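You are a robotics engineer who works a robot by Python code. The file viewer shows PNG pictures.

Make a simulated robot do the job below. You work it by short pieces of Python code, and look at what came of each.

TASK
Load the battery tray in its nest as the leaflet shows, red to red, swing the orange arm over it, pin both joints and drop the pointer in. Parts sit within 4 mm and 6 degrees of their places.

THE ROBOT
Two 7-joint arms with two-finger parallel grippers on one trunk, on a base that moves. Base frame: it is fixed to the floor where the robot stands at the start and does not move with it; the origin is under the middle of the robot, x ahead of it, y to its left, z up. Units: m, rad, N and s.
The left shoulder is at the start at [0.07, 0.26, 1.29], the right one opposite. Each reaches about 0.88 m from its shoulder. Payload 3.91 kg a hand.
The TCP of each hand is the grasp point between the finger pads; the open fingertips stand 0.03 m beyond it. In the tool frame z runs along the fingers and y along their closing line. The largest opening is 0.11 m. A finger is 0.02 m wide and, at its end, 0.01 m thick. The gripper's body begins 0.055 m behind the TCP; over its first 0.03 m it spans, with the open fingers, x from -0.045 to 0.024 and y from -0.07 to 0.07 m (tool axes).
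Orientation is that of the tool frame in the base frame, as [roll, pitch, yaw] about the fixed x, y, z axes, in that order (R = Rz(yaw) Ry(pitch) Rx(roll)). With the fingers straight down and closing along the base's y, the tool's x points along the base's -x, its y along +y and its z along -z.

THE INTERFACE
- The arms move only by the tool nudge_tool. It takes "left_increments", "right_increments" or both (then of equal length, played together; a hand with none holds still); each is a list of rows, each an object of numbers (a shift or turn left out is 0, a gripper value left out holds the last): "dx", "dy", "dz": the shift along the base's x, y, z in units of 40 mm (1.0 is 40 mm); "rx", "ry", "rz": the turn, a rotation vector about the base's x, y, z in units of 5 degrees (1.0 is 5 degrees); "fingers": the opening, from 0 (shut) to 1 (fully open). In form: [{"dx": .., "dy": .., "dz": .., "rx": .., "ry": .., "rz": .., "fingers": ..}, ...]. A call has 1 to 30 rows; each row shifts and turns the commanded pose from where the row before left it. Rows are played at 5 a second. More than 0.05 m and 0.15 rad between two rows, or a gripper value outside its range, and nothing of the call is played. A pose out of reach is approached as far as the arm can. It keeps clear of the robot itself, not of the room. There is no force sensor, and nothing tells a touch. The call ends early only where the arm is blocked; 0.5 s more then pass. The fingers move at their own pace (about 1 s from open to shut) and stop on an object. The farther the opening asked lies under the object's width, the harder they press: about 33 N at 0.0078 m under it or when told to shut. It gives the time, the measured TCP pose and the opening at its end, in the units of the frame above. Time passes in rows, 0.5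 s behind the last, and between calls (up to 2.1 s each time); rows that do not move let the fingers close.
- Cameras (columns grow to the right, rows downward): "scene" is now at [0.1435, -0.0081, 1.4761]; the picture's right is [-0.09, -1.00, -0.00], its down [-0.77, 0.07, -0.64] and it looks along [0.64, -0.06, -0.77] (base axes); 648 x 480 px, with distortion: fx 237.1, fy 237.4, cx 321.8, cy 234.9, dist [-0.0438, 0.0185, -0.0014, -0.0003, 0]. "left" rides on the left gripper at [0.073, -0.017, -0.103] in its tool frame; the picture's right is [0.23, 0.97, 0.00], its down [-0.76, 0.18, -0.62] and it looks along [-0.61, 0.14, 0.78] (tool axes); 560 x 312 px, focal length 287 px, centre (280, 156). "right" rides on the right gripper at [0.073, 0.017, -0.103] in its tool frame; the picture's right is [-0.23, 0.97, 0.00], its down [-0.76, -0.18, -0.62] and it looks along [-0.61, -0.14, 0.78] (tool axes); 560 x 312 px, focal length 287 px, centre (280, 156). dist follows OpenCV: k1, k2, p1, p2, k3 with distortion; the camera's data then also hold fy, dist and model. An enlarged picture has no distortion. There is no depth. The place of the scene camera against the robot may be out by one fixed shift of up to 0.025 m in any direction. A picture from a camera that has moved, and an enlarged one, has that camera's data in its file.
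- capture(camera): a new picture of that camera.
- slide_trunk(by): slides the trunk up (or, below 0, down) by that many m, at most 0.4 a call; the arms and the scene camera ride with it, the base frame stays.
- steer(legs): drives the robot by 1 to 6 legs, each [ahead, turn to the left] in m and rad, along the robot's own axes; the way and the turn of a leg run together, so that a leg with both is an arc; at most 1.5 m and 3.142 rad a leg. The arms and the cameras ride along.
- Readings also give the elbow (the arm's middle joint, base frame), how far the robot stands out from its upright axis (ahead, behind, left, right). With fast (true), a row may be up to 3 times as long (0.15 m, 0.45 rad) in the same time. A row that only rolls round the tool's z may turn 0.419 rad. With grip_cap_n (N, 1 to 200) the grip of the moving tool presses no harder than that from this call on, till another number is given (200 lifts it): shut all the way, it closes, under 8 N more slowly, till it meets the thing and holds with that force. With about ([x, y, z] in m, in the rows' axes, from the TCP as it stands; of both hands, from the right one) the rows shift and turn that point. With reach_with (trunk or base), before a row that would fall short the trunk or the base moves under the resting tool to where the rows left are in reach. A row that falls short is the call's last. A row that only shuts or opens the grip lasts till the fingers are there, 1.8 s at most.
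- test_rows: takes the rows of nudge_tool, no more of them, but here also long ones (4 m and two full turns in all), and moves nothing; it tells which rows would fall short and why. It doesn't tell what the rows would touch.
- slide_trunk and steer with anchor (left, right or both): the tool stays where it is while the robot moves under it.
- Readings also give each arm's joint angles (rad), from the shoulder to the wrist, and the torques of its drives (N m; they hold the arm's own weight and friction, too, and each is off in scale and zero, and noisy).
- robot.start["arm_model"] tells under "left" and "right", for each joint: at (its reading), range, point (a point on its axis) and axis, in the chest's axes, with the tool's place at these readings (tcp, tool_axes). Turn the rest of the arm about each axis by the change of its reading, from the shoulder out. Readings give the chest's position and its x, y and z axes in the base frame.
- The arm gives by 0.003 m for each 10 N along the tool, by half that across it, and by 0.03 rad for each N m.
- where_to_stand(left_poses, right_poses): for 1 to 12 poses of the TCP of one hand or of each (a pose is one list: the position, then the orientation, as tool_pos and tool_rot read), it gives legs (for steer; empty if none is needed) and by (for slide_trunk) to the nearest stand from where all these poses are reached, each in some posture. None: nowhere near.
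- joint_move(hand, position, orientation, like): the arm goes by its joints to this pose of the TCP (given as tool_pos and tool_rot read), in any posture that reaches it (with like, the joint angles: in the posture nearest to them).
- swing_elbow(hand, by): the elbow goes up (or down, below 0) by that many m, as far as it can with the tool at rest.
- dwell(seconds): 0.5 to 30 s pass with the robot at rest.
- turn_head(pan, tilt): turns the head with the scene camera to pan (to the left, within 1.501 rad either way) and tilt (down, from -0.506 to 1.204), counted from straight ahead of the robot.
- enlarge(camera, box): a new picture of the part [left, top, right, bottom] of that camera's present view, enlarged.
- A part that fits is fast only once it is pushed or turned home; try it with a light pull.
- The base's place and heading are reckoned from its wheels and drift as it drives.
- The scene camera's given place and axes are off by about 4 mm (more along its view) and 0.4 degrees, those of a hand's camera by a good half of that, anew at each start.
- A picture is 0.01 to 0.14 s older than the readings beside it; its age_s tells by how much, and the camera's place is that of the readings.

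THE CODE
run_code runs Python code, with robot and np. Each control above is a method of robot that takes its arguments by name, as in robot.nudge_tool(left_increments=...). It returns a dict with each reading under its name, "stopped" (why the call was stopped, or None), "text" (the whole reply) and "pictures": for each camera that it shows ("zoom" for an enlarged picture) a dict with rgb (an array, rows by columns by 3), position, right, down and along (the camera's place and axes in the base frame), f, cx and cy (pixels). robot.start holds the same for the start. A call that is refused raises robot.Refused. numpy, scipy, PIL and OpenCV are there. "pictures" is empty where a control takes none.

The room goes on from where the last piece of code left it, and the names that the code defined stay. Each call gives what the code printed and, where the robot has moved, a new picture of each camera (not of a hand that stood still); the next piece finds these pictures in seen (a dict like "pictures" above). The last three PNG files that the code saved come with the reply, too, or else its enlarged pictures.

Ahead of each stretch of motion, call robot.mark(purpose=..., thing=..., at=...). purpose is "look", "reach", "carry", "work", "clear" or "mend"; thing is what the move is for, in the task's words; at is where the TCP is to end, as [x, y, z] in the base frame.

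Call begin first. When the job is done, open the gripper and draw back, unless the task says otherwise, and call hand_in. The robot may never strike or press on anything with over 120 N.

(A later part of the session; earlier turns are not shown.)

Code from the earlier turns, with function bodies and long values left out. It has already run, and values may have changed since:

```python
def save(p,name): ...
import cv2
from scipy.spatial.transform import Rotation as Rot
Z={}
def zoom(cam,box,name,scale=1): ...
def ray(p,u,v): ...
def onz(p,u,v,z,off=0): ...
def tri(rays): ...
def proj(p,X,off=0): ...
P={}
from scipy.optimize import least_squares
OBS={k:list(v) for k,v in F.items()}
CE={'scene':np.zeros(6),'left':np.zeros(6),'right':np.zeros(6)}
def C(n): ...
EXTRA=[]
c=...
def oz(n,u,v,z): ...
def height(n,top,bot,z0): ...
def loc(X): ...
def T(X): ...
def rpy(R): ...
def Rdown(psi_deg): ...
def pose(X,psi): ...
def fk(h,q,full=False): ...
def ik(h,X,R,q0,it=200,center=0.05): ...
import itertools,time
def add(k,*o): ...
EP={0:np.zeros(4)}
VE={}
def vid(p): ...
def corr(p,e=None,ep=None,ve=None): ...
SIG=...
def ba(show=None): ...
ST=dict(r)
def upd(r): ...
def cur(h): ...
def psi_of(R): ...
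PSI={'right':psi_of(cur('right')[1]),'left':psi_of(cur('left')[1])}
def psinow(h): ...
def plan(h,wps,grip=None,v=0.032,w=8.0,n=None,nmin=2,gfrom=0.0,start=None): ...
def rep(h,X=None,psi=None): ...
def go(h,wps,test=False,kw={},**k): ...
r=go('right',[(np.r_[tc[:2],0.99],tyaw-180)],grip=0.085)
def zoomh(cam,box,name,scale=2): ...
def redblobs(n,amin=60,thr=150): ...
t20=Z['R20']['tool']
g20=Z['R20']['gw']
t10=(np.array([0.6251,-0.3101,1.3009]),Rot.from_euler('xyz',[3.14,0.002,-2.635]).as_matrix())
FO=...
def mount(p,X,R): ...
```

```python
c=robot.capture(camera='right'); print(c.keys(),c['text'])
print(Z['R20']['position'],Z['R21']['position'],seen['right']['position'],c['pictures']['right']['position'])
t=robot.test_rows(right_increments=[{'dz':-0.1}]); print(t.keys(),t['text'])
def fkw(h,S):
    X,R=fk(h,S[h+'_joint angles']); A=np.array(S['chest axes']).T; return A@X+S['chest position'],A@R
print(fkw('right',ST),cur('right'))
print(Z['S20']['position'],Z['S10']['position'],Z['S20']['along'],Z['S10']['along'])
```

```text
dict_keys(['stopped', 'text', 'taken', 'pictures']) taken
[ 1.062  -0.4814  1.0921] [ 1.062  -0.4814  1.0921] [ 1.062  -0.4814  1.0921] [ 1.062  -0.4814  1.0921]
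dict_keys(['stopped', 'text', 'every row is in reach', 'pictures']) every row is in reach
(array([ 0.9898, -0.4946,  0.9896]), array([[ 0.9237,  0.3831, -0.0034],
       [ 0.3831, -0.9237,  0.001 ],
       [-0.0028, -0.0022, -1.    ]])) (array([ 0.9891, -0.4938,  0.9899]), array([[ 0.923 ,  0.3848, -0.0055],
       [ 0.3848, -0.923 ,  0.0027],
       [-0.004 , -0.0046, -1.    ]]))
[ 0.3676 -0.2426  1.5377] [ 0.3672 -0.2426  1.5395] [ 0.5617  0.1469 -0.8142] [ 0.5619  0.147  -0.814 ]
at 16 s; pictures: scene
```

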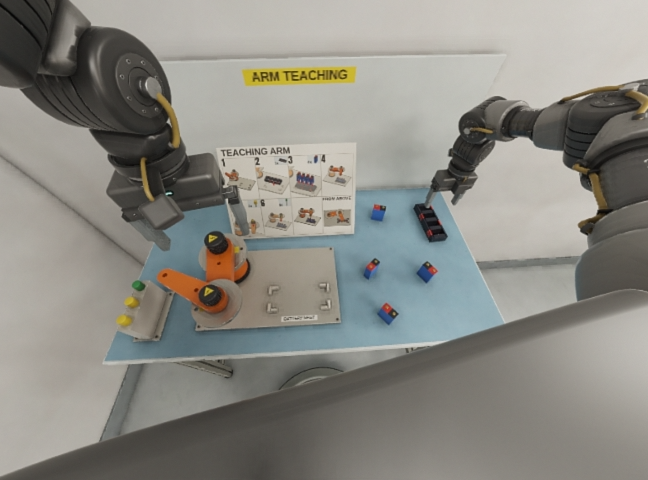

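```python
def orth(R): U,_,Vt=np.linalg.svd(R); return U@Vt
MT={'right':(np.array([0.0731,0.017,-0.103]),orth(np.array([[-0.2273,-0.7615,-0.607],[0.9738,-0.1790,-0.1405],[-0.0018,-0.6227,0.7824]]))),
    'left':(np.array([0.0731,-0.017,-0.103]),orth(np.array([[0.2273,-0.7615,-0.607],[0.9738,0.1790,0.1405],[0.0018,-0.6227,0.7824]])))}
def toolof(p):
    h=p['cam']; Rc=orth(np.array([p['right'],p['down'],p['along']]).T); R=Rc@MT[h][1].T; return p['position']-R@MT[h][0],R
def tcam(n):
    """picture n with its camera in the tool frame (corrected mount)"""
    p=Z[n]; h=p['cam']; q={k:p[k] for k in('f','cx','cy','cam')}; q['position']=MT[h][0]; q['right'],q['down'],q['along']=MT[h][1].T
    return q
FO=[('R21','R21',g20,1,-1,499,121),('R21','R21',g20,-1,-1,631,399),('R22','R21',g20,1,1,468,116),('S20','R21',g20,1,1,765,411),('S20','R21',g20,-1,1,797,456),
('S10','R10',0.1098,-1,-1,867,119),('S10','R10',0.1098,1,-1,942,215),('R10','R10',0.1098,1,-1,412,400),('R10','R10',0.1098,-1,-1,470,510),('R11','R10',0.1098,1,1,540,444),('R12','R10',0.1098,-1,1,290,516),
('L1','L1',0.11,1,-1,723,142),('L1','L1',0.11,-1,-1,722,287),('L3','L3',0.11,1,1,529,483),('L3','L3',0.11,-1,1,467,606),('L10','L10',0.11,1,1,799,448),('L10','L10',0.11,-1,1,745,552),('S13','L10',0.11,-1,1,276,137),('S13','L10',0.11,1,1,263,221)]
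FG=np.array([0.0096,0.03,0.0005])
VS=np.array([.0006]*3+[.001]*3)
def ba(show=None):
    global FG
    keys=[k for k in OBS if len(set(vid(Z[o[0]]) for o in OBS[k]))>1]
    X0=[tri([ray(C(n),u,v) for n,u,v in OBS[k]])[0] for k in keys]
    cams=list(SIG); names=sorted(set(o[0] for k in keys for o in OBS[k])); alln=sorted(set(names)|set(f[0] for f in FO)|set(f[1] for f in FO)); views=sorted(set(vid(Z[n]) for n in alln)); nv={n:views.index(vid(Z[n])) for n in alln}
    a=6*len(cams); b=a+7; c=b+6*len(views)
    by={n:[(j,u,v) for j,k in enumerate(keys) for m,u,v in OBS[k] if m==n] for n in names}; by={n:np.array(v) for n,v in by.items()}
    TCs={f[0]:tcam(f[0]) for f in FO if not Z[f[0]]['cam'].startswith('scene')}
    def fres(E,V,fg):
        r=[]
        for n,m,g,sx,sy,u,v in FO:
            x=np.array([sx*fg[0],sy*(g/2+fg[2]),fg[1]])
            if n in TCs: p=corr(TCs[n],E[Z[n]['cam']],ve=np.zeros(6)); s=p['f']*0.0003/0.15
            else:
                X,R=toolof(corr(Z[m],np.zeros(6),ve=V[nv[m]])); x=X+R@x; p=corr(Z[n],E[Z[n]['cam']],ve=V[nv[n]]); s=2.
            r.append((proj(p,x)-[u,v])/s)
        return np.array(r)
    def res(x):
        E={cc:x[6*i:6*i+6] for i,cc in enumerate(cams)}; r=[E[cc]/SIG[cc] for cc in cams]
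        ep=x[a:a+4]; r.append(ep/[.03,.03,.0007,.05]); V=x[b:c].reshape(-1,6); r.append((V/VS).ravel())
        fg=x[a+4:b]; r.append((fg-[0.0097,0.03,0.0])/[.001,.0008,.0007]); r.append(fres(E,V,fg).ravel())
        XX=x[c:].reshape(-1,3); PP=dict(zip(keys,XX))
        for n in names:
            p=corr(Z[n],E[Z[n]['cam']],ep,V[nv[n]]); o=by[n]; d=XX[o[:,0].astype(int)]-p['position']; z=d@p['along']
            s=np.hypot(1.0,p['f']*0.00015/z)
            r.append((p['cx']+p['f']*(d@p['right'])/z-o[:,1])/s); r.append((p['cy']+p['f']*(d@p['down'])/z-o[:,2])/s)
        for f in EXTRA: r.append(np.atleast_1d(f(PP)))
        return np.concatenate(r)
    x0=np.concatenate([CE[cc] for cc in cams]+[EP[0],FG]+[VE.get(v,np.zeros(6)) for v in views]+X0)
    s=least_squares(res,x0,x_scale=0.001,loss='soft_l1',f_scale=2.,max_nfev=10)
    for i,cc in enumerate(cams): CE[cc]=s.x[6*i:6*i+6]
    EP[0]=s.x[a:a+4]; FG=s.x[a+4:b]
    for i,v in enumerate(views): VE[v]=s.x[b+6*i:b+6*i+6]
    for j,k in enumerate(keys): P[k]=s.x[c+3*j:c+3*j+3]
    sd=np.sqrt(np.diag(np.linalg.inv(s.jac.T@s.jac)))
    print('rms',np.sqrt(np.mean(s.fun**2)),'epoch',EP[0],'fg',FG,'fres',np.linalg.norm(fres(CE,s.x[b:c].reshape(-1,6),FG),axis=1).round(1))
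    for i,cc in enumerate(cams): print(cc,CE[cc],sd[6*i:6*i+6])
    for j,k in enumerate(keys):
        er=[round(float(np.linalg.norm(proj(C(n),P[k])-[u,v])),1) for n,u,v in OBS[k]]
        if show is None or k in show or max(er)>4: print(k,P[k],sd[c+3*j:c+3*j+3],er)
add('m1',('S20',547.3,478.8),('S10',853.7,201.6),('S2',802.4,261.5))
add('m2',('R20',383.6,183.7),('S20',442.9,577.4),('S10',750.7,300.0),('S2',754.7,357.9))
add('m3',('R20',676.3,305.9),('S20',640.7,650.3),('S10',946.6,372.2),('S2',957.4,376.5))
add('m4',('R20',485.9,495.8),('S20',533.9,760.2),('S10',840.5,480.8),('S2',914.2,482.0))
OBS['trNR']=[('S10',1039,529),('S20',734,808),('R20',728,532)]
add('trNL',('S20',556,824),('S10',863,545),('R20',499,573))
t0=time.time();ba();print(time.time()-t0)
```

```text
rms 0.6693668776499722 epoch [-0.003   0.0003  0.0002  0.0045] fg [ 0.0095  0.0272 -0.0003] fres [0.6 1.  0.4 0.7 2.1 1.3 1.1 0.5 0.7 0.2 1.8 0.3 1.2 0.7 0.6 0.4 0.3 1.1 0.8]
scene [ 0.0079  0.0044 -0.0016  0.0088 -0.0004 -0.0031] [0.0013 0.0013 0.0017 0.0018 0.0015 0.0015]
scene0 [ 0.0099  0.0036  0.0002  0.0095 -0.0014 -0.0056] [0.0012 0.0013 0.0016 0.0017 0.0018 0.0017]
left [-0.0003  0.0005 -0.003   0.0021  0.0027  0.0043] [0.0003 0.0008 0.0012 0.0016 0.0014 0.0013]
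right [ 0.0012 -0.0001  0.0011 -0.0021 -0.0018  0.0002] [0.0003 0.0008 0.0012 0.0016 0.0015 0.0012]
FR [ 0.564  -0.244   0.8742] [0.001  0.0007 0.0019] [0.4, 0.3, 0.9, 1.3, 1.3, 1.1]
FL [0.4456 0.117  0.874 ] [0.0012 0.0014 0.0019] [0.7, 1.2, 0.8, 0.1]
dh [0.4603 0.0645 1.015 ] [0.0011 0.0013 0.0017] [0.8, 0.4, 0.8, 0.5, 1.7, 0.5]
fh [0.4947 0.0737 1.0394] [0.0011 0.0013 0.0017] [0.3, 1.0, 1.2, 1.1, 0.2, 0.9]
t1 [0.4793 0.0297 1.0698] [0.0011 0.0012 0.0016] [1.1, 1.0, 2.1, 0.7, 0.2]
t2 [0.4954 0.0179 1.0698] [0.001  0.0011 0.0016] [1.3, 0.8, 0.5, 1.5, 0.3]
t3 [0.4982 0.037  1.0698] [0.001  0.0012 0.0016] [0.7, 1.2, 1.3, 1.1, 0.5]
lTL [ 0.531  -0.0919  0.873 ] [0.001  0.0009 0.0019] [2.3, 0.7, 2.1, 0.3, 0.3]
lBL [ 0.5179 -0.0961  0.873 ] [0.0011 0.0009 0.0019] [1.6, 0.5, 0.5, 0.3, 0.3]
lTR [ 0.5619 -0.1867  0.873 ] [0.001  0.0008 0.0019] [0.7, 1.2, 0.5, 0.3, 0.1]
lBR [ 0.5489 -0.1907  0.8731] [0.001  0.0008 0.0019] [0.9, 0.2, 0.7, 0.8, 0.6]
bAk [ 0.5981 -0.3827  0.928 ] [0.0009 0.0007 0.0018] [1.1, 0.8, 0.2]
ph [0.5074 0.1662 1.0393] [0.0011 0.0015 0.0017] [1.0, 0.8, 0.8, 0.5, 0.6]
ss1 [0.3921 0.2169 0.8675] [0.0014 0.0017 0.0021] [1.0, 0.1, 0.4, 0.8]
ss2 [0.5075 0.2546 0.8675] [0.0013 0.0018 0.0021] [0.4, 0.9, 0.7]
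bBr [ 0.7202 -0.3053  0.9281] [0.0009 0.0006 0.0018] [0.6, 1.3, 0.3, 0.2, 1.3]
bBk [ 0.741  -0.3176  0.9281] [0.0009 0.0006 0.0018] [0.5, 0.2, 0.3, 0.6, 0.3]
BR [ 0.7835 -0.172   0.8742] [0.001  0.0008 0.0019] [0.6, 0.7, 0.4, 0.2]
bDk [ 0.7692 -0.4667  0.9281] [0.001  0.0007 0.0018] [0.2, 0.3, 0.4]
bDr [ 0.7536 -0.4848  0.9281] [0.001  0.0007 0.0018] [0.3, 0.2, 0.6]
bAr [ 0.6112 -0.3629  0.9281] [0.0009 0.0007 0.0018] [0.1, 0.2]
bCr [ 0.9621 -0.292   0.928 ] [0.0012 0.0007 0.0018] [0.7, 0.8, 0.2]
bCk [ 0.9621 -0.316   0.9281] [0.0012 0.0007 0.0018] [0.4, 0.4, 0.4]
trNR [ 0.9208 -0.5468  0.8919] [0.0009 0.0007 0.0018] [0.6, 0.3, 0.3]
trFR [ 1.0661 -0.4871  0.8935] [0.002  0.001  0.0022] [0.5, 0.5]
trNLb [ 0.8983 -0.4934  0.8688] [0.0047 0.0023 0.0063] [0.7, 0.9]
trNRb [ 0.9206 -0.5467  0.8677] [0.0057 0.0032 0.0073] [0.9, 1.3]
uh [0.5829 0.0786 1.0064] [0.001  0.0013 0.0018] [0.6, 0.7, 0.2, 0.6]
sh [0.6539 0.0581 0.9773] [0.001  0.0013 0.0019] [0.7, 0.9, 0.5, 0.3]
s1 [0.6392 0.0994 1.0393] [0.0018 0.0023 0.0033] [1.2, 1.1]
s2 [0.6392 0.1254 1.0389] [0.0019 0.0025 0.0034] [0.4, 0.9]
s3 [0.6169 0.1126 1.039 ] [0.0017 0.0024 0.0033] [2.8, 0.8]
ym1 [0.6592 0.0694 0.9776] [0.0011 0.0015 0.0021] [1.7, 1.1, 0.8]
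ym2 [0.6418 0.0598 0.977 ] [0.001  0.0014 0.0021] [0.8, 0.1, 0.8]
m1 [ 1.0428 -0.493   0.8943] [0.0017 0.0009 0.0021] [0.4, 0.7, 0.3]
m2 [ 0.9906 -0.4607  0.8936] [0.0009 0.0007 0.0018] [1.2, 0.5, 0.4, 0.6]
m3 [ 0.9757 -0.5209  0.8937] [0.0009 0.0007 0.0018] [0.2, 0.5, 0.2, 0.4]
m4 [ 0.9228 -0.4883  0.8934] [0.0008 0.0006 0.0017] [0.5, 0.4, 0.4, 0.1]
trNL [ 0.9001 -0.4946  0.893 ] [0.0008 0.0007 0.0017] [0.2, 0.9, 0.9]
4.270263433456421
at 16 s; pictures: none, as the robot has not moved
```

```python
zt=0.865; zp=0.873
tc=(P['m1']+P['m2']+P['m3']+P['m4'])/4
def fuse(h,pic=None):
    """best guess of the tool pose from reading, joints and camera"""
    X,R=cur(h); p=dict(pic or robot.capture(camera=h)['pictures'][h]); p['cam']=h
    Xc,Rc=toolof(p); Xf,Rf=fkw(h,ST)
    print('  read',X,'cam',Xc,'fk',Xf,'psi',round(psi_of(R),2),round(psi_of(Rc),2),round(psi_of(Rf),2),'tilt',np.degrees(R[:2,2]).round(2),np.degrees(Rc[:2,2]).round(2),np.degrees(Rf[:2,2]).round(2))
    Rm=Rot.from_matrix([R,Rc,Rf]).mean().as_matrix(); Xm=(X+Xc)/2
    ST[h+'_tool_pos']=list(Xm); ST[h+'_tool_rot']=list(rpy(Rm)); return Xm,Rm
fuse('right')
print(toolof(corr(Z['R21'],np.zeros(6)))[0])
r=go('right',[(np.r_[tc[:2],0.93],22.3-180),(np.r_[tc[:2],0.900],22.3-180)],v=0.022)
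fuse('right')
zoomh('right',[130,0,430,170],'R23')
```

```text
read [ 0.9891 -0.4938  0.9899] cam [ 0.9875 -0.4936  0.9895] fk [ 0.9898 -0.4946  0.9896] psi -157.37 -157.38 -157.47 tilt [-0.31  0.15] [-0.29  0.12] [-0.19  0.05]
[ 0.9885 -0.494   0.992 ]
right at [ 0.9858 -0.4904  0.9018] psi -157.83 tilt [0.28 0.21] grip 0.0852 q [1.386, 0.78, -2.107, 0.935, -0.934, 0.26, -1.173] tq [20.31, 2.49, 4.57, -2.79, 0.11, -0.1, -0.06] chest [0.2391, -0.2899, 1.3583] stopped None
  err mm [2.8 0.3 1.8] dpsi -0.13
  read [ 0.9858 -0.4904  0.9018] cam [ 0.9834 -0.4911  0.8996] fk [ 0.9849 -0.4919  0.9005] psi -157.83 -157.84 -157.82 tilt [0.28 0.21] [0.23 0.29] [0.25 0.09]
at 17 s; pictures: scene, right, R23.png
```

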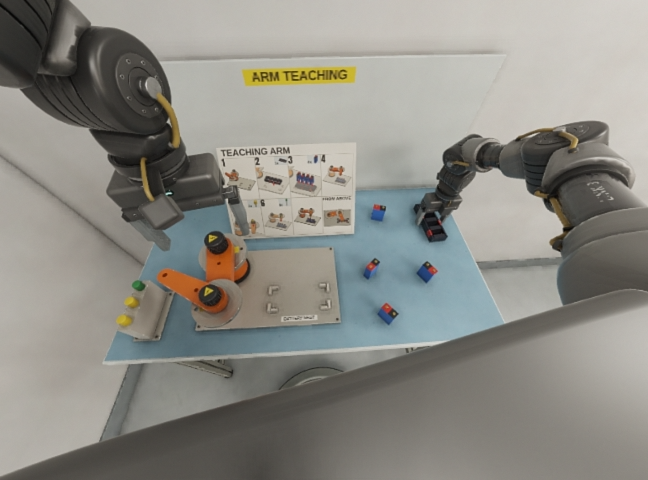

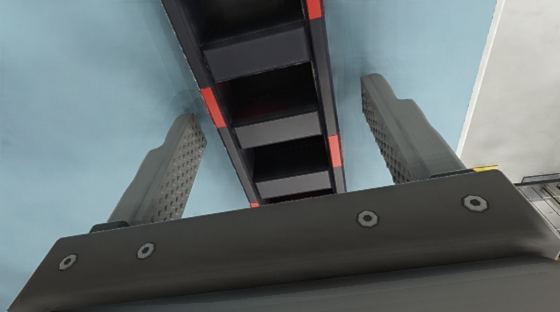

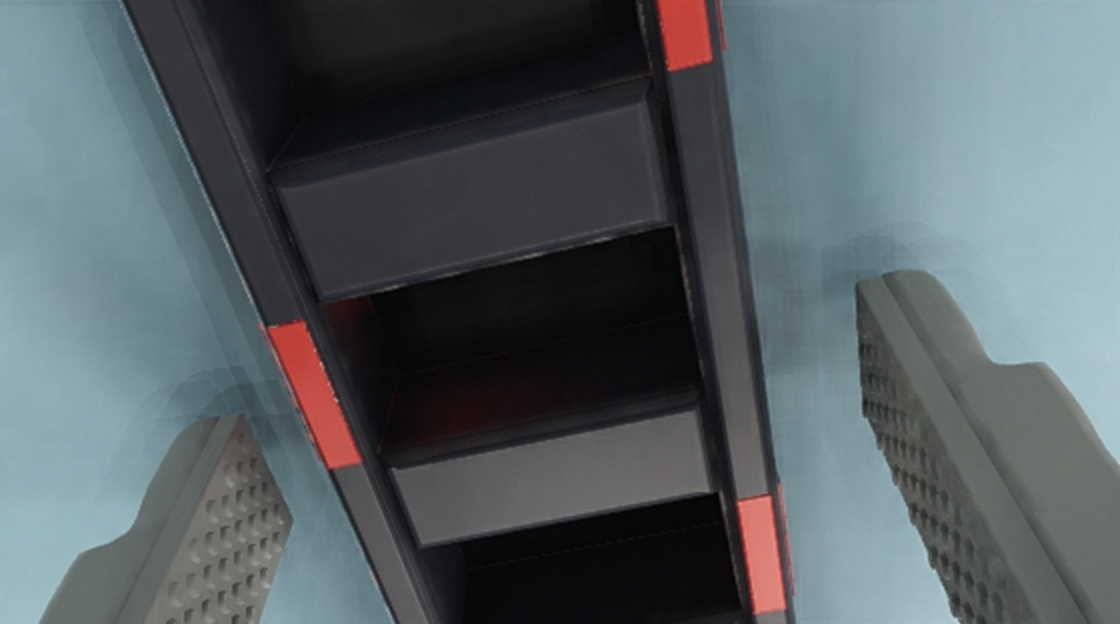

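```python
for k,a,b in [('m2a',(356,133),(268,326)),('m2b',(379,129),(305,321)),('m2c',(411,234),(362,463)),('m2d',(391,238),(330,470)),('m3a',(657,263),(737,499)),('m3b',(680,260),(771,495)),('m3c',(694,350),(785,610)),('m3d',(674,353),(754,614))]:
    OBS[k]=[('R20',*a),('R23',*b)]
EXTRA.append(lambda PP:np.r_[(np.mean([PP['m2'+c] for c in 'abcd'],0)-PP['m2'])/0.0003,(np.mean([PP['m3'+c] for c in 'abcd'],0)-PP['m3'])/0.0003,[(PP[m+c][2]-PP['m2'][2])/0.0003 for m in('m2','m3') for c in 'abcd'],[(PP[m][2]-PP['m2'][2])/0.0003 for m in('m1','m3','m4')]])
VS=np.array([.001]*3+[.001]*3)
ba(show=['m1','m2','m3','m4','FR','bBr','m2a','m2b','m2c','m2d'])
for v,e in VE.items(): print(v[0],np.array(v[1:4]),e)
X,R=toolof(corr(Z['R23'],np.zeros(6)));print(X,R.T@((P['m2']+P['m3'])/2-X))
```

```text
rms 0.5728587626886165 epoch [-0.0024  0.      0.0001  0.005 ] fg [0.0095 0.0289 0.0001] fres [0.8 0.9 0.2 0.3 1.6 1.  1.  0.5 0.8 0.2 2.2 1.1 0.6 0.6 0.4 0.5 0.1 0.8 0.9]
scene [ 0.008   0.0051 -0.0004  0.0072 -0.0012 -0.001 ] [0.0016 0.0014 0.0019 0.0017 0.0016 0.0015]
scene0 [ 0.0104  0.0037  0.0002  0.0075 -0.0029 -0.0031] [0.0016 0.0015 0.0017 0.0016 0.0018 0.0017]
left [-0.0006 -0.0002 -0.0029  0.0036  0.0037  0.0071] [0.0003 0.0006 0.001  0.0016 0.0014 0.0014]
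right [ 0.0011 -0.0006  0.0012  0.0004 -0.0012  0.0014] [0.0003 0.0006 0.001  0.0015 0.0015 0.0013]
FR [ 0.5625 -0.2434  0.8731] [0.001  0.0008 0.0016] [0.1, 0.4, 0.9, 1.1, 1.2, 0.5]
bBr [ 0.719  -0.305   0.9259] [0.0009 0.0007 0.0014] [0.7, 1.1, 0.4, 0.4, 0.8]
m1 [ 1.0428 -0.4936  0.8898] [0.001  0.0008 0.0013] [0.3, 0.6, 0.4]
m2 [ 0.9902 -0.4609  0.8896] [0.0008 0.0007 0.0013] [0.4, 0.3, 0.3, 0.4]
m3 [ 0.9752 -0.5213  0.8896] [0.0008 0.0007 0.0013] [0.6, 0.4, 0.2, 0.5]
m4 [ 0.9222 -0.4886  0.8896] [0.0008 0.0007 0.0013] [0.3, 0.3, 0.3, 0.3]
m2a [ 0.9988 -0.4553  0.8896] [0.0008 0.0007 0.0013] [0.2, 0.1]
m2b [ 1.0001 -0.4596  0.8897] [0.0008 0.0007 0.0013] [0.3, 0.5]
m2c [ 0.9815 -0.4668  0.8896] [0.0008 0.0007 0.0013] [0.5, 0.7]
m2d [ 0.98   -0.4629  0.8897] [0.0008 0.0007 0.0013] [0.3, 0.3]
left [0.3015 0.0771 1.2994] [-0.0011  0.0001  0.0001  0.0001  0.0003  0.0006]
left [ 0.4653 -0.0735  1.3687] [-0.003   0.      0.0005  0.0003 -0.0005  0.0003]
right [ 0.2541 -0.1898  1.3328] [ 0.001  -0.0002 -0.0004 -0.0001  0.0009 -0.0002]
right [ 0.5518 -0.3316  1.4042] [ 0.0013  0.0005  0.0015  0.0005 -0.0006  0.0014]
scene [ 0.3672 -0.2426  1.5395] [ 0.0001  0.0001 -0.      0.0002 -0.0002  0.0003]
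scene0 [ 0.1435 -0.0081  1.4761] [ 0.0001  0.0001 -0.0001  0.     -0.0003  0.0003]
right [ 1.062  -0.4814  1.0921] [ 0.0008  0.0001 -0.0007  0.      0.0001 -0.0001]
scene [ 0.3676 -0.2426  1.5377] [-0.      0.0001  0.0001 -0.0001  0.     -0.0001]
right [ 1.0571 -0.4798  1.003 ] [ 0.0001  0.0014 -0.0014 -0.0002  0.0001 -0.    ]
[ 0.9832 -0.4912  0.9017] [-0.0005 -0.0002  0.012 ]
at 17 s; pictures: none, as the robot has not moved
```

```python
zt=0.8635; zp=0.872
NB=np.array([oz('S12',u,v,zp+0.0145) for u,v in [(307,467),(289,741),(989,700),(970,433)]]); nc=NB.mean(0); print(NB,nc)
dv=NB[0]+NB[1]-NB[2]-NB[3]; nyaw=np.degrees(np.arctan2(dv[1],dv[0]))-90; print(nyaw,np.degrees(np.arctan2(*(P['FL']-P['FR'])[1::-1]))-90,np.degrees(np.arctan2(*(P['BR']-P['FR'])[1::-1])))
def grip(h,w,**kw):
    r=robot.nudge_tool(**{h+'_increments':[{'fingers':w/0.11}]},**kw); upd(r); rep(h); return r
robot.mark(purpose='reach',thing='battery tray',at=[float(tc[0]),float(tc[1]),0.900])
grip('right',0)
X0=cur('right')[0]
wp=[(np.r_[X0[:2],0.945],-157.7),(np.r_[X0[:2]*0.85+nc[:2]*0.15,1.0],-170),(np.r_[X0[:2]*0.12+nc[:2]*0.88,1.0],nyaw-262),(np.r_[nc[:2],0.95],nyaw-270)]
go('right',wp,test=True)
```

```text
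[[ 0.6003 -0.0302  0.8865]
 [ 0.5322 -0.0532  0.8865]
 [ 0.5859 -0.217   0.8865]
 [ 0.6537 -0.1955  0.8865]] [ 0.593  -0.124   0.8865]
18.00265362135646 18.047048660316236 18.07633506395694
right at [ 0.9833 -0.4909  0.8999] psi -158.00 tilt [ 0.34 -0.08] grip 0.0572 q [1.386, 0.782, -2.105, 0.942, -0.935, 0.25, -1.168] tq [20.57, 2.04, 4.49, -3.07, -0.14, -0.05, -0.11] chest [0.2391, -0.2898, 1.3583] stopped None
22 every row is in reach
at 19 s; pictures: scene, right
```

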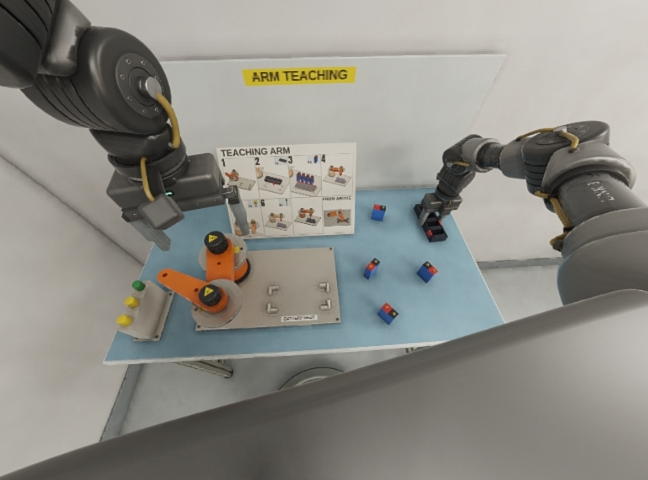

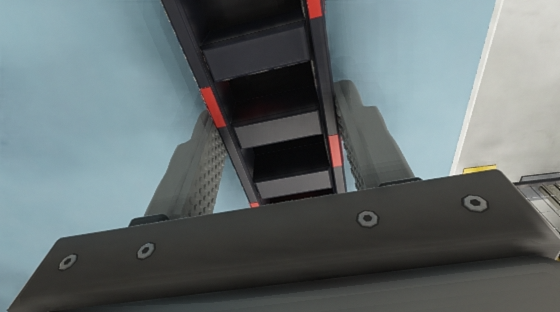

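```python
def go2(wl,wr,kl={},kr={},test=False,kw={}):
    n=max(len(plan('left',wl,**kl)),len(plan('right',wr,**kr)))
    a=plan('left',wl,**{**kl,'n':kl.get('n',n)}); b=plan('right',wr,**{**kr,'n':kr.get('n',n)})
    a+=[{'dx':0}]*(n-len(a)); b+=[{'dx':0}]*(n-len(b))
    if test: print(n,robot.test_rows(left_increments=a,right_increments=b)['text']); return
    r=robot.nudge_tool(left_increments=a,right_increments=b,**kw); upd(r); PSI['left']=wl[-1][1];PSI['right']=wr[-1][1]; rep('left',*wl[-1]); rep('right',*wr[-1]); return r
nyaw=18.04
wl=[(np.array([0.50,0.125,1.20]),83.)]
go2(wl,wp,kl={'n':12},test=True)
robot.mark(purpose='carry',thing='battery tray',at=[float(nc[0]),float(nc[1]),0.909])
r=go2(wl,wp,kl={'n':12})
fuse('right');fuse('left')
zoomh('right',[130,0,430,170],'R24'); zoom('scene',[245,245,355,330],'S21',2)
```

```text
22 every row is in reach
left at [0.4998 0.1252 1.1999] psi 83.11 tilt [-0.14  0.07] grip 0.11 q [2.143, 0.611, -1.995, 2.218, -1.229, 0.326, -2.203] tq [23.28, -3.15, 7.55, -3.69, 0.18, -0.03, 0.23] chest [0.2376, -0.2903, 1.3594] stopped None
  err mm [-0.2  0.2 -0.1] dpsi 0.11
right at [ 0.5947 -0.1221  0.9515] psi -251.68 tilt [-0.1   0.21] grip 0.0572 q [1.45, 0.019, -1.965, 1.831, -1.211, -0.22, 1.979] tq [20.41, -1.34, 7.76, 1.01, -0.05, 0.01, -0.04] chest [0.2376, -0.2903, 1.3594] stopped None
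  err mm [1.7 1.9 1.5] dpsi 0.32
  read [ 0.5947 -0.1221  0.9515] cam [ 0.5943 -0.1236  0.9508] fk [ 0.5934 -0.1229  0.9508] psi 108.32 108.38 108.5 tilt [-0.1   0.21] [0.07 0.25] [-0.04  0.32]
  read [0.4998 0.1252 1.1999] cam [0.5015 0.1268 1.1987] fk [0.4996 0.1246 1.1979] psi 83.11 83.12 83.21 tilt [-0.14  0.07] [-0.24 -0.15] [-0.22 -0.15]
at 24 s; pictures: scene, right, left, R24.png, S21.png
```

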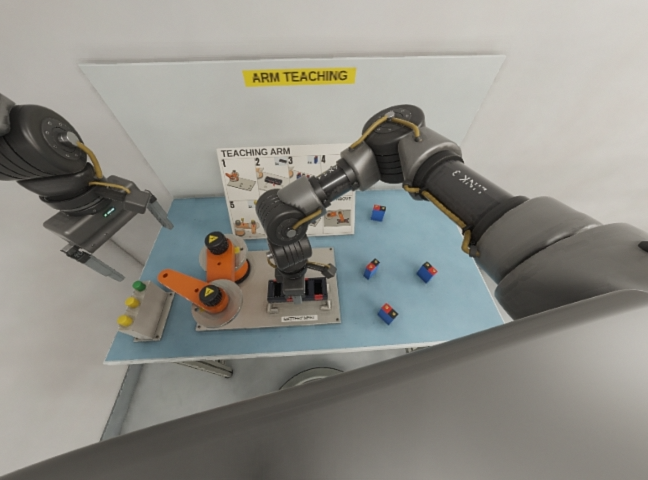

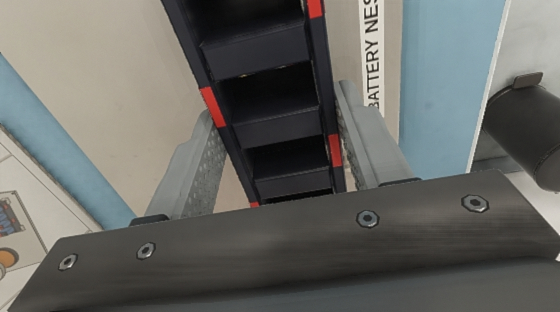

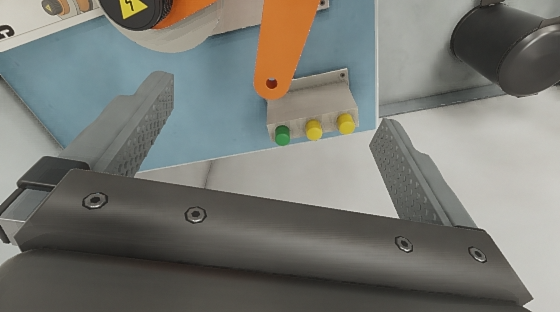

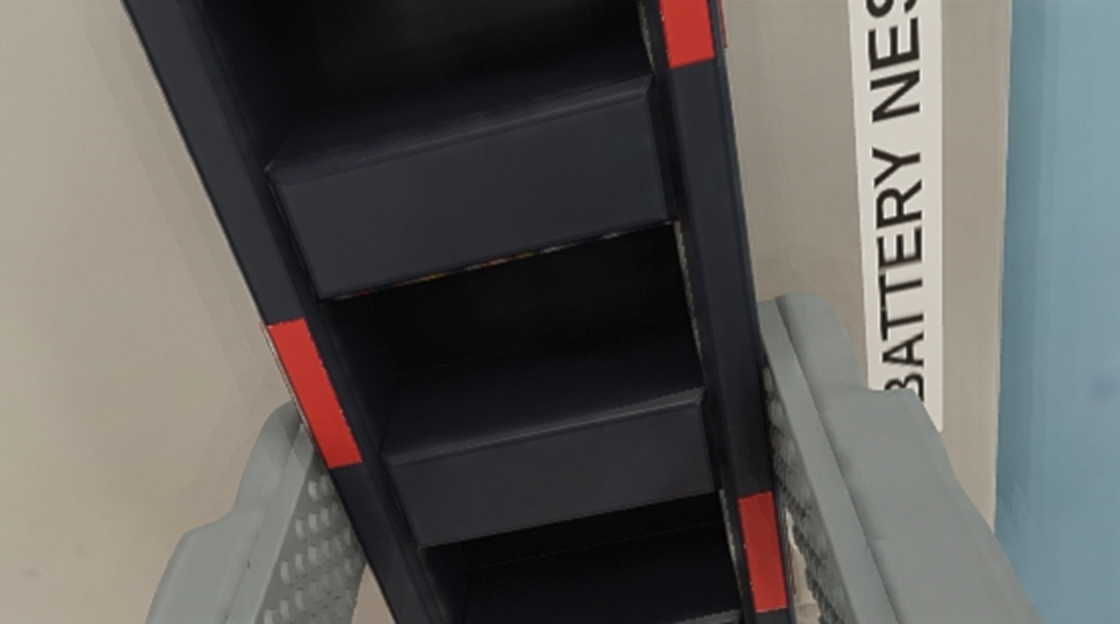

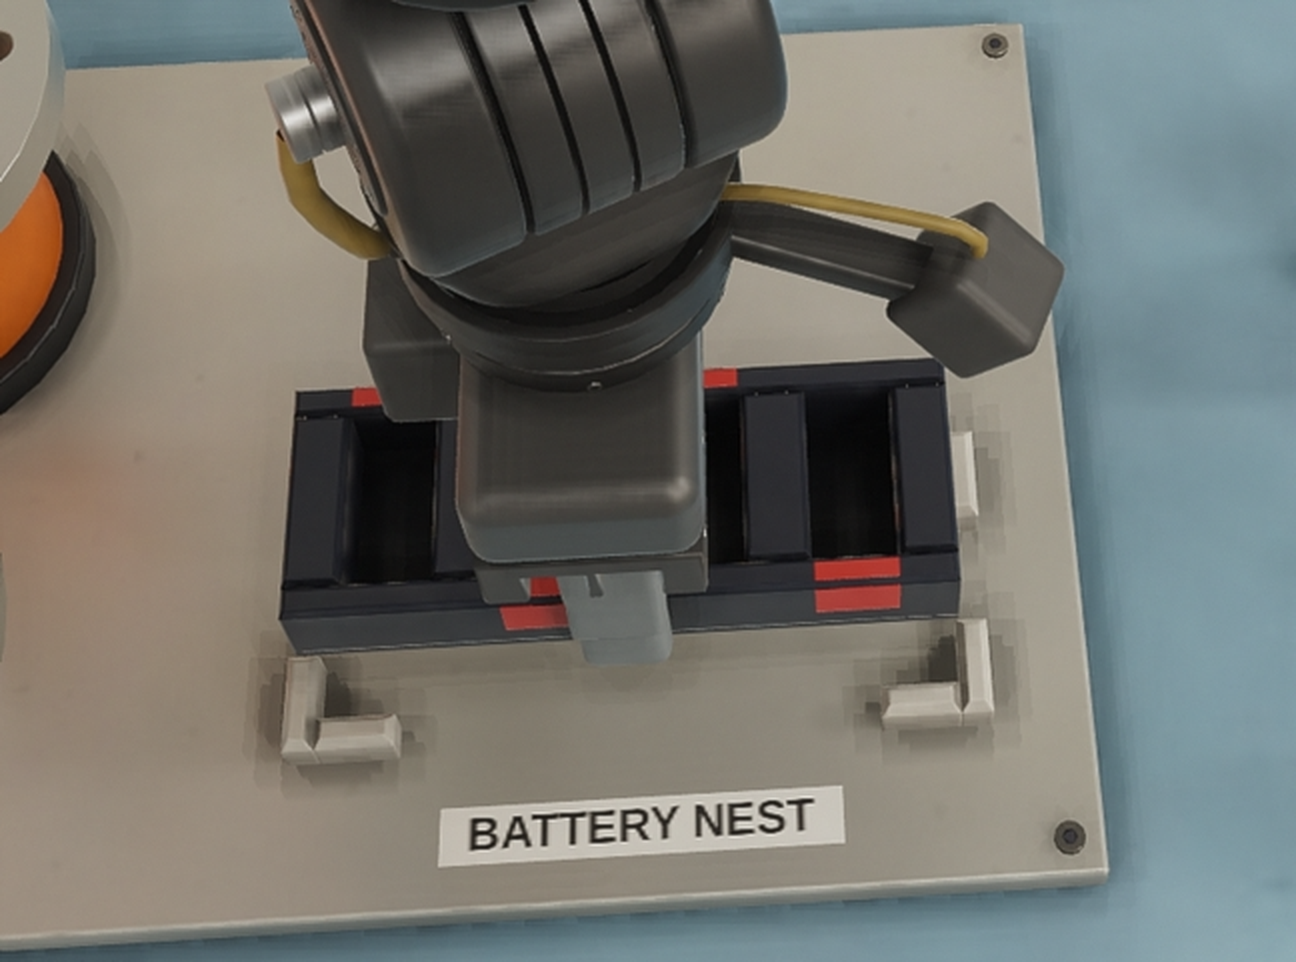

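```python
exN=np.array([np.cos(np.radians(nyaw)),np.sin(np.radians(nyaw)),0]);eyN=np.array([-exN[1],exN[0],0])
def N(X): return np.array([(X-nc)@exN,(X-nc)@eyN,X[2]])*1000
for z in (0.937,0.939):
    Q=np.array([oz('S12',u,v,z) for u,v in [(297,392),(942,359),(958,577),(280,615)]]); print(z,[N(q).round(1) for q in Q],N(Q.mean(0)))
print('bottom',[N(oz('S12',u,v,0.913)).round(1) for u,v in [(297,654),(958,614)]])
print('marks',N(oz('S12',857,569,0.939)))
print([N(q).round(1) for q in NB])
print('label',N(P['lBL']),N(oz('R24',942,430,zp)),N(P['lTL']),N(oz('R24',848,0,zp)),N(oz('R24',869,388,zp)),N(oz('R24',941,0,zp)))
c=C('R24'); print(N(toolof(corr(Z['R24'],np.zeros(6)))[0]))
print('marks hand',[N(oz('R24',u,v,0.9388)).round(1) for u,v in [(269,324),(304,319),(361,461),(330,468),(738,497),(772,492),(786,608),(755,612)]])
```

```text
0.937 [array([ 33.2,  80.1, 937. ]), array([ 32.9, -78.5, 937. ]), array([-23.2, -78.5, 937. ]), array([-23.3,  79.9, 937. ])] [  4.8731   0.7345 937.    ]
0.939 [array([ 32.2,  79.7, 939. ]), array([ 31.9, -78.4, 939. ]), array([-24. , -78.4, 939. ]), array([-24.1,  79.4, 939. ])] [  4.0021   0.5633 939.    ]
bottom [array([-23.9,  80.2, 913. ]), array([-23.2, -78.9, 913. ])]
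marks [-20.7052 -54.8772 939.    ]
[array([ 36. ,  86.9, 886.5]), array([-35.9,  86.1, 886.5]), array([-35.6, -86.2, 886.5]), array([ 35.5, -86.8, 886.5])]
label [-63.7302  50.5592 871.9205] [-65.9302  49.4795 872.    ] [-50.0132  50.5008 872.0019] [-52.0973 -31.6374 872.    ] [-52.2622  36.7594 872.    ] [-65.946  -28.4623 872.    ]
[  1.3406  -0.0247 950.8237]
marks hand [array([ 28.5, -28. , 938.8]), array([ 24.3, -27.7, 938.8]), array([ 24.5,  -7.8, 938.8]), array([ 28.7,  -7.7, 938.8]), array([-21.6,   8.5, 938.8]), array([-26. ,   8.7, 938.8]), array([-26. ,  29.1, 938.8]), array([-21.6,  28.8, 938.8])]
at 24 s; pictures: none, as the robot has not moved
```

```python
def rel(h,d,dpsi=0,**k):
    X=cur(h)[0]; return go(h,[(X+np.array(d),psinow(h)+dpsi)],**k)
d=-0.0035*exN-0.0008*eyN+[0,0,-0.024]
r=rel('right',d,dpsi=(nyaw-270)-psinow('right'),n=4)
fuse('right')
zoomh('right',[130,0,430,170],'R25'); zoom('scene',[245,245,355,330],'S22',2)
```

```text
right at [ 0.5908 -0.1248  0.9268] psi -252.14 tilt [ 0.14 -0.32] grip 0.0572 q [1.4, 0.005, -1.993, 1.782, -1.197, -0.251, 1.958] tq [19.18, -1.13, 7.16, 1.17, 0.06, -0.05, -0.04] chest [0.2376, -0.2903, 1.3594] stopped None
  err mm [-0.6 -0.1 -0.4] dpsi -0.18
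  read [ 0.5908 -0.1248  0.9268] cam [ 0.5909 -0.1242  0.9263] fk [ 0.5899 -0.1252  0.9262] psi 107.86 107.91 108.0 tilt [ 0.14 -0.32] [ 0.14 -0.32] [ 0.14 -0.41]
at 25 s; pictures: scene, right, R25.png, S22.png
```

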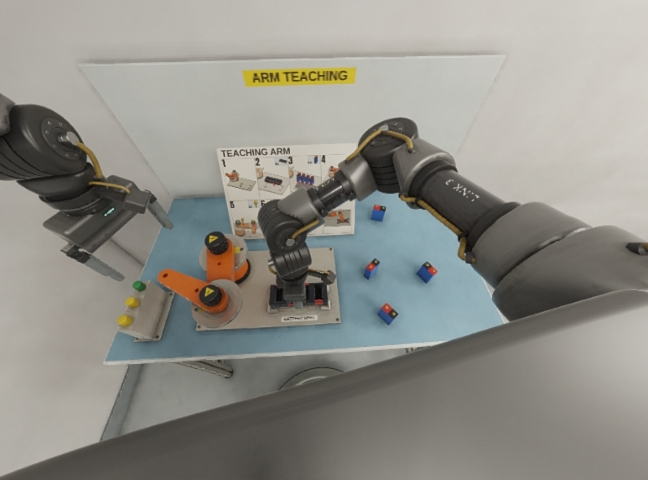

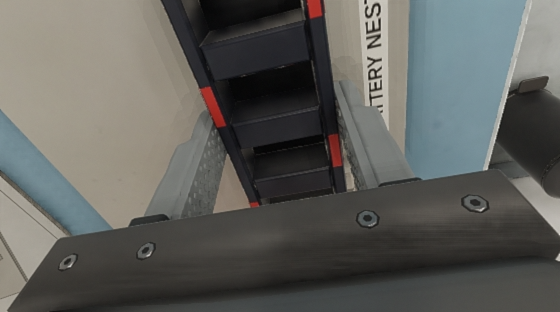

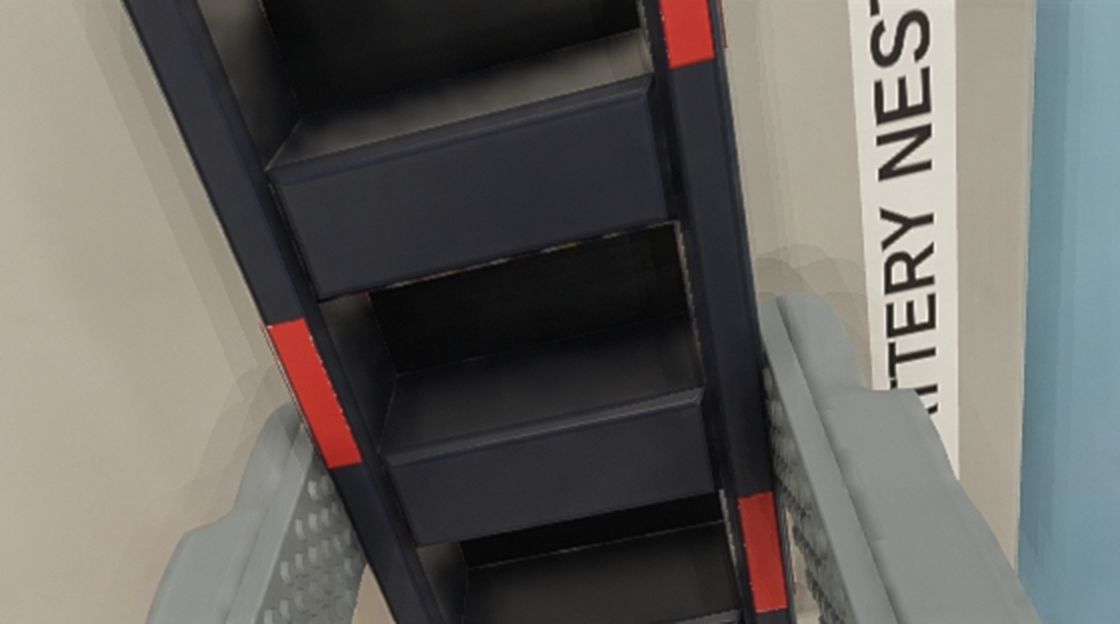

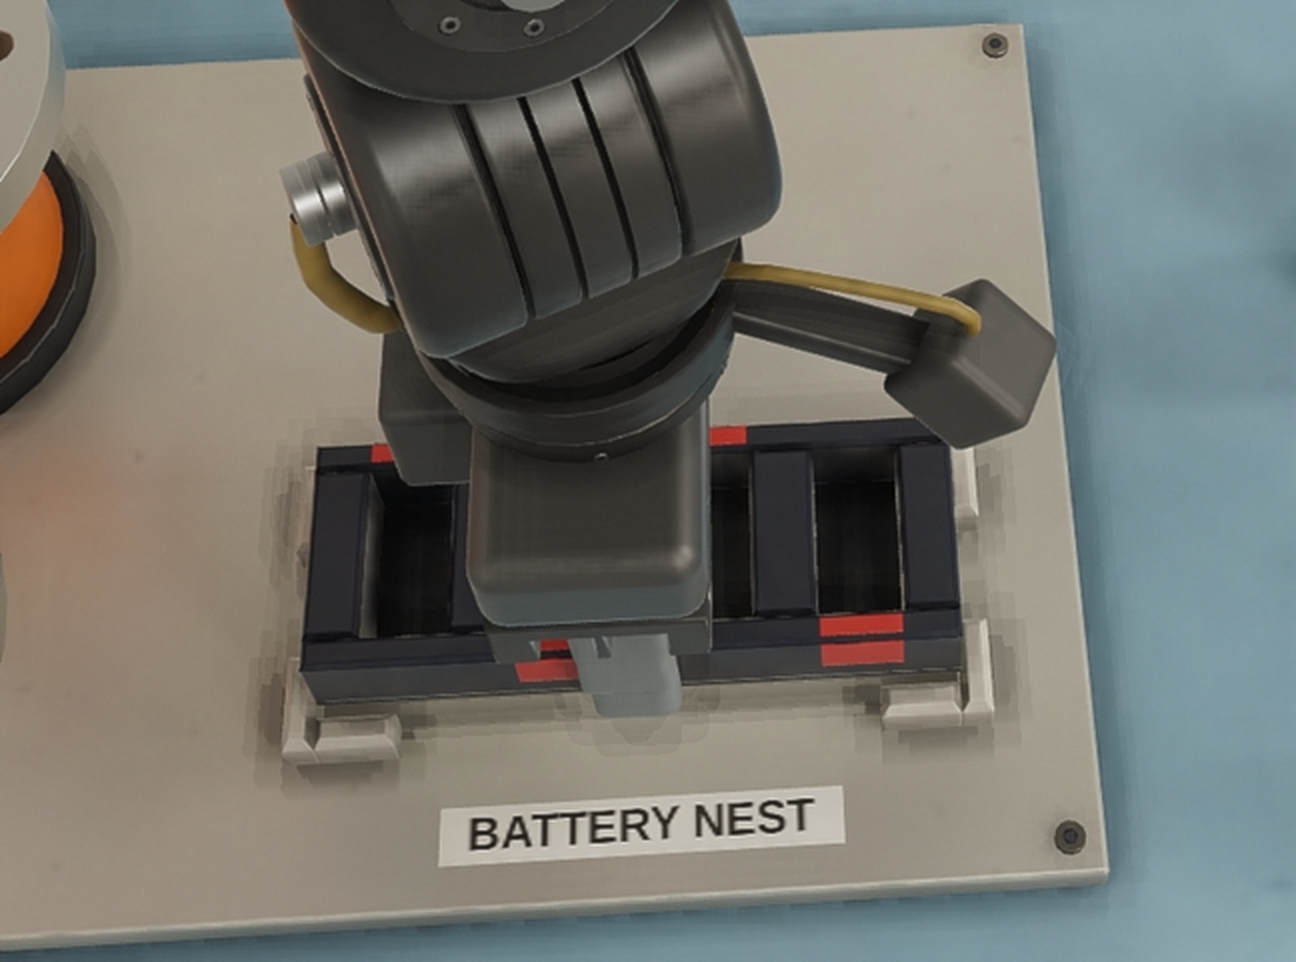

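```python
for z in (0.9135,0.915):
    Q=np.array([oz('S12',u,v,z) for u,v in [(319,448),(962,634),(302,668)]]); print(z,[N(q).round(1) for q in Q],N((Q[0]+Q[1])/2))
print('bottom',[N(oz('S12',u,v,0.8885)).round(1) for u,v in [(318,706),(962,670)]])
print('label',N(oz('R25',848,0,zp)),N(oz('R25',873,388,zp)),N(oz('R25',955,0,zp)),N(oz('R25',958,470,zp)))
print(N(toolof(corr(Z['R25'],np.zeros(6)))[0]))
print('nest inner',[N(oz('S12',u,v,zp)).round(1) for u,v in [(338,505),(413,502),(331,567),(871,477),(947,476),(949,530)]])
```

```text
0.9135 [array([ 28.8,  78.6, 913.5]), array([-28.4, -79.5, 913.5]), array([-27.6,  78.7, 913.5])] [  0.2043  -0.4831 913.5   ]
0.915 [array([ 28.1,  78.2, 915. ]), array([-28.9, -79.5, 915. ]), array([-28.2,  78.4, 915. ])] [ -0.413   -0.6038 915.    ]
bottom [array([-28.3,  79.2, 888.5]), array([-28.4, -80. , 888.5])]
label [-51.1395 -36.812  872.    ] [-51.326   22.2461 872.    ] [-64.9159 -33.534  872.    ] [-64.9868  42.0311 872.    ]
[ -2.0426   0.4736 926.2723]
nest inner [array([ 31.2,  81. , 872. ]), array([ 30.9,  61.2, 872. ]), array([ 14.2,  81.7, 872. ]), array([ 31. , -60.3, 872. ]), array([ 30.1, -80.6, 872. ]), array([ 15. , -80.1, 872. ])]
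at 25 s; pictures: none, as the robot has not moved
```

```python
r=rel('right',0.0004*eyN+[0,0,-0.0172],n=4)
fuse('right')
zoomh('right',[130,0,430,170],'R26'); zoom('scene',[245,245,355,330],'S23',2)
```

```text
right at [ 0.591  -0.1242  0.911 ] psi -251.73 tilt [-0.02 -0.01] grip 0.0572 q [1.367, 0.009, -2.009, 1.752, -1.171, -0.279, 1.922] tq [17.46, -1.8, 6.18, 1.81, -0.15, 0.46, 0.03] chest [0.238, -0.2898, 1.3594] stopped None
  err mm [ 0.3 -0.1  1.7] dpsi 0.34
  read [ 0.591  -0.1242  0.911 ] cam [ 0.5904 -0.1238  0.9098] fk [ 0.5901 -0.1254  0.9099] psi 108.27 108.24 108.09 tilt [-0.02 -0.01] [0.17 0.2 ] [0.02 0.03]
at 26 s; pictures: scene, right, R26.png, S23.png
```

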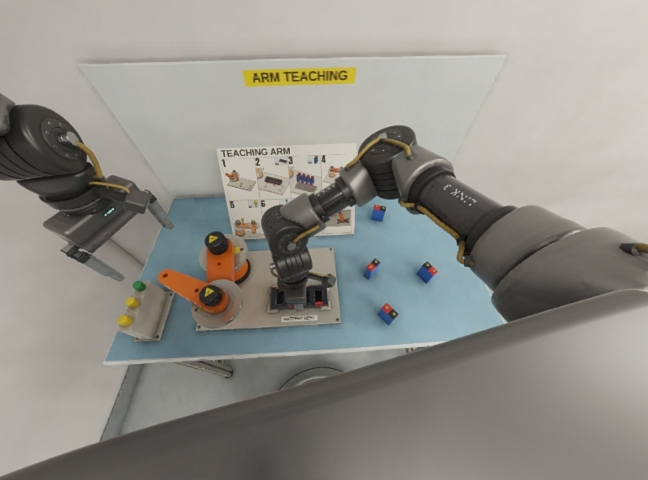

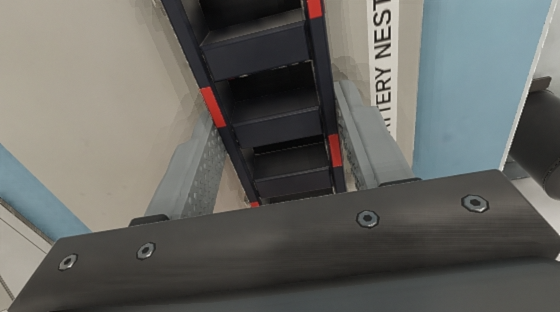

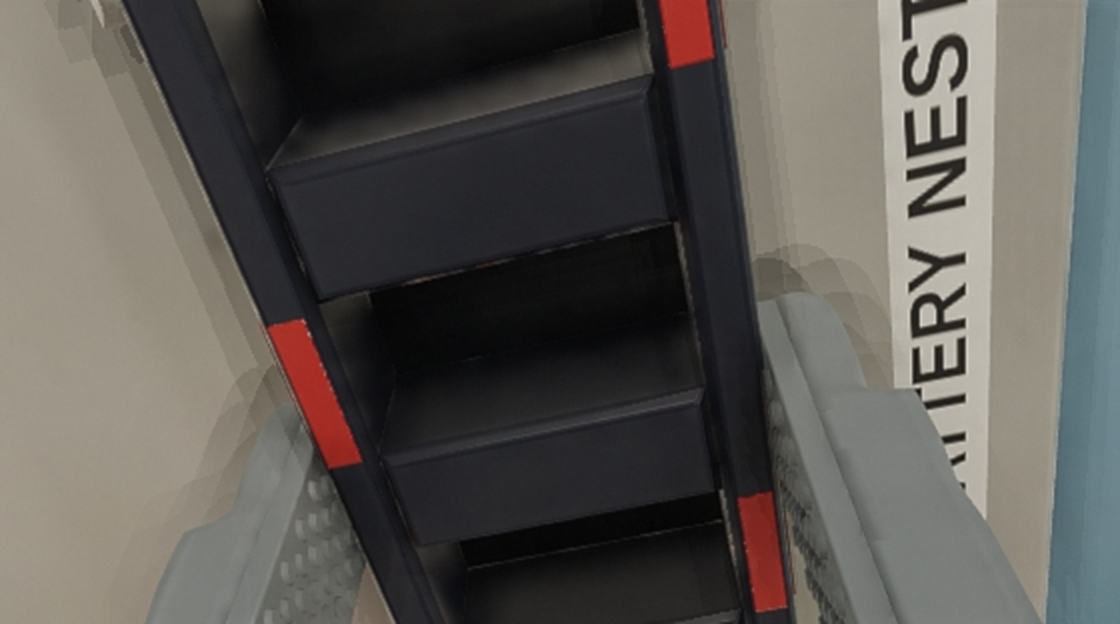

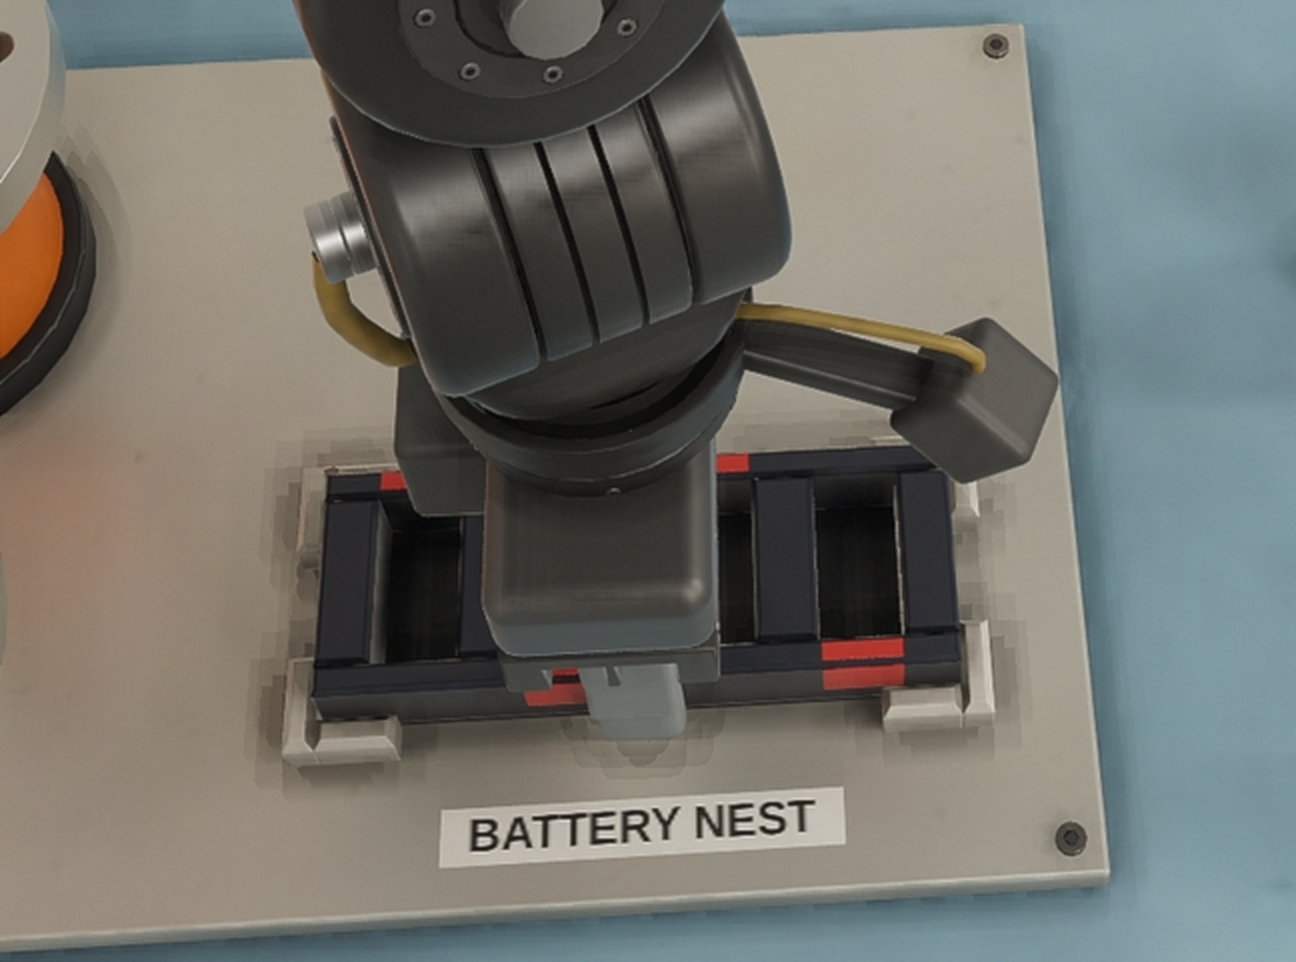

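```python
zoom('scene',[320,130,400,245],'S24',2)
lb=tri([ray(C('R10'),840,411),ray(C('S2'),115,700)]); print(lb,N(lb[0]))
bc={k:(P['b'+k+'r']+P['b'+k+'k'])/2 for k in 'ABCD'}; br={k:np.degrees(np.arctan2(*(P['b'+k+'r']-P['b'+k+'k'])[1::-1])) for k in 'ABCD'}
for k in 'ABCD': print(k,bc[k],N(bc[k]),br[k])
# gripper body corners seen in S20, in tool axes
X,R=toolof(corr(Z['R21'],np.zeros(6)))
for u,v in [(575,125),(690,175),(1083,135),(1003,268),(610,305),(560,305)]:
    o,d=ray(C('S20'),u,v); o=R.T@(o-X); d=R.T@d
    print([(o+d*(x-o[0])/d[0]).round(3) for x in (-0.024,0.024)])
```

```text
(array([ 0.8669, -0.2355,  0.8668]), [0.0001, 0.0001]) [ 225.8758 -190.7881  866.7871]
A [ 0.6035 -0.3724  0.9259] [ -66.9565 -239.4583  925.9152] 56.37770858757614
B [ 0.7293 -0.3111  0.9259] [  71.6304 -220.1439  925.9341] 149.29656617954248
C [ 0.9603 -0.3038  0.9259] [ 293.5069 -284.7291  925.8803] 89.96297242655399
D [ 0.7598 -0.4754  0.9259] [  49.7851 -385.7654  925.9001] -130.74202392799344
[array([-0.024, -0.093, -0.122]), array([ 0.024, -0.054, -0.078])]
[array([-0.024, -0.055, -0.102]), array([ 0.024, -0.012, -0.056])]
[array([-0.024,  0.049, -0.103]), array([ 0.024,  0.103, -0.057])]
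[array([-0.024,  0.053, -0.058]), array([ 0.024,  0.107, -0.007])]
[array([-0.024, -0.058, -0.058]), array([ 0.024, -0.015, -0.008])]
[array([-0.024, -0.072, -0.06 ]), array([ 0.024, -0.031, -0.01 ])]
at 26 s; pictures: S24.png
```

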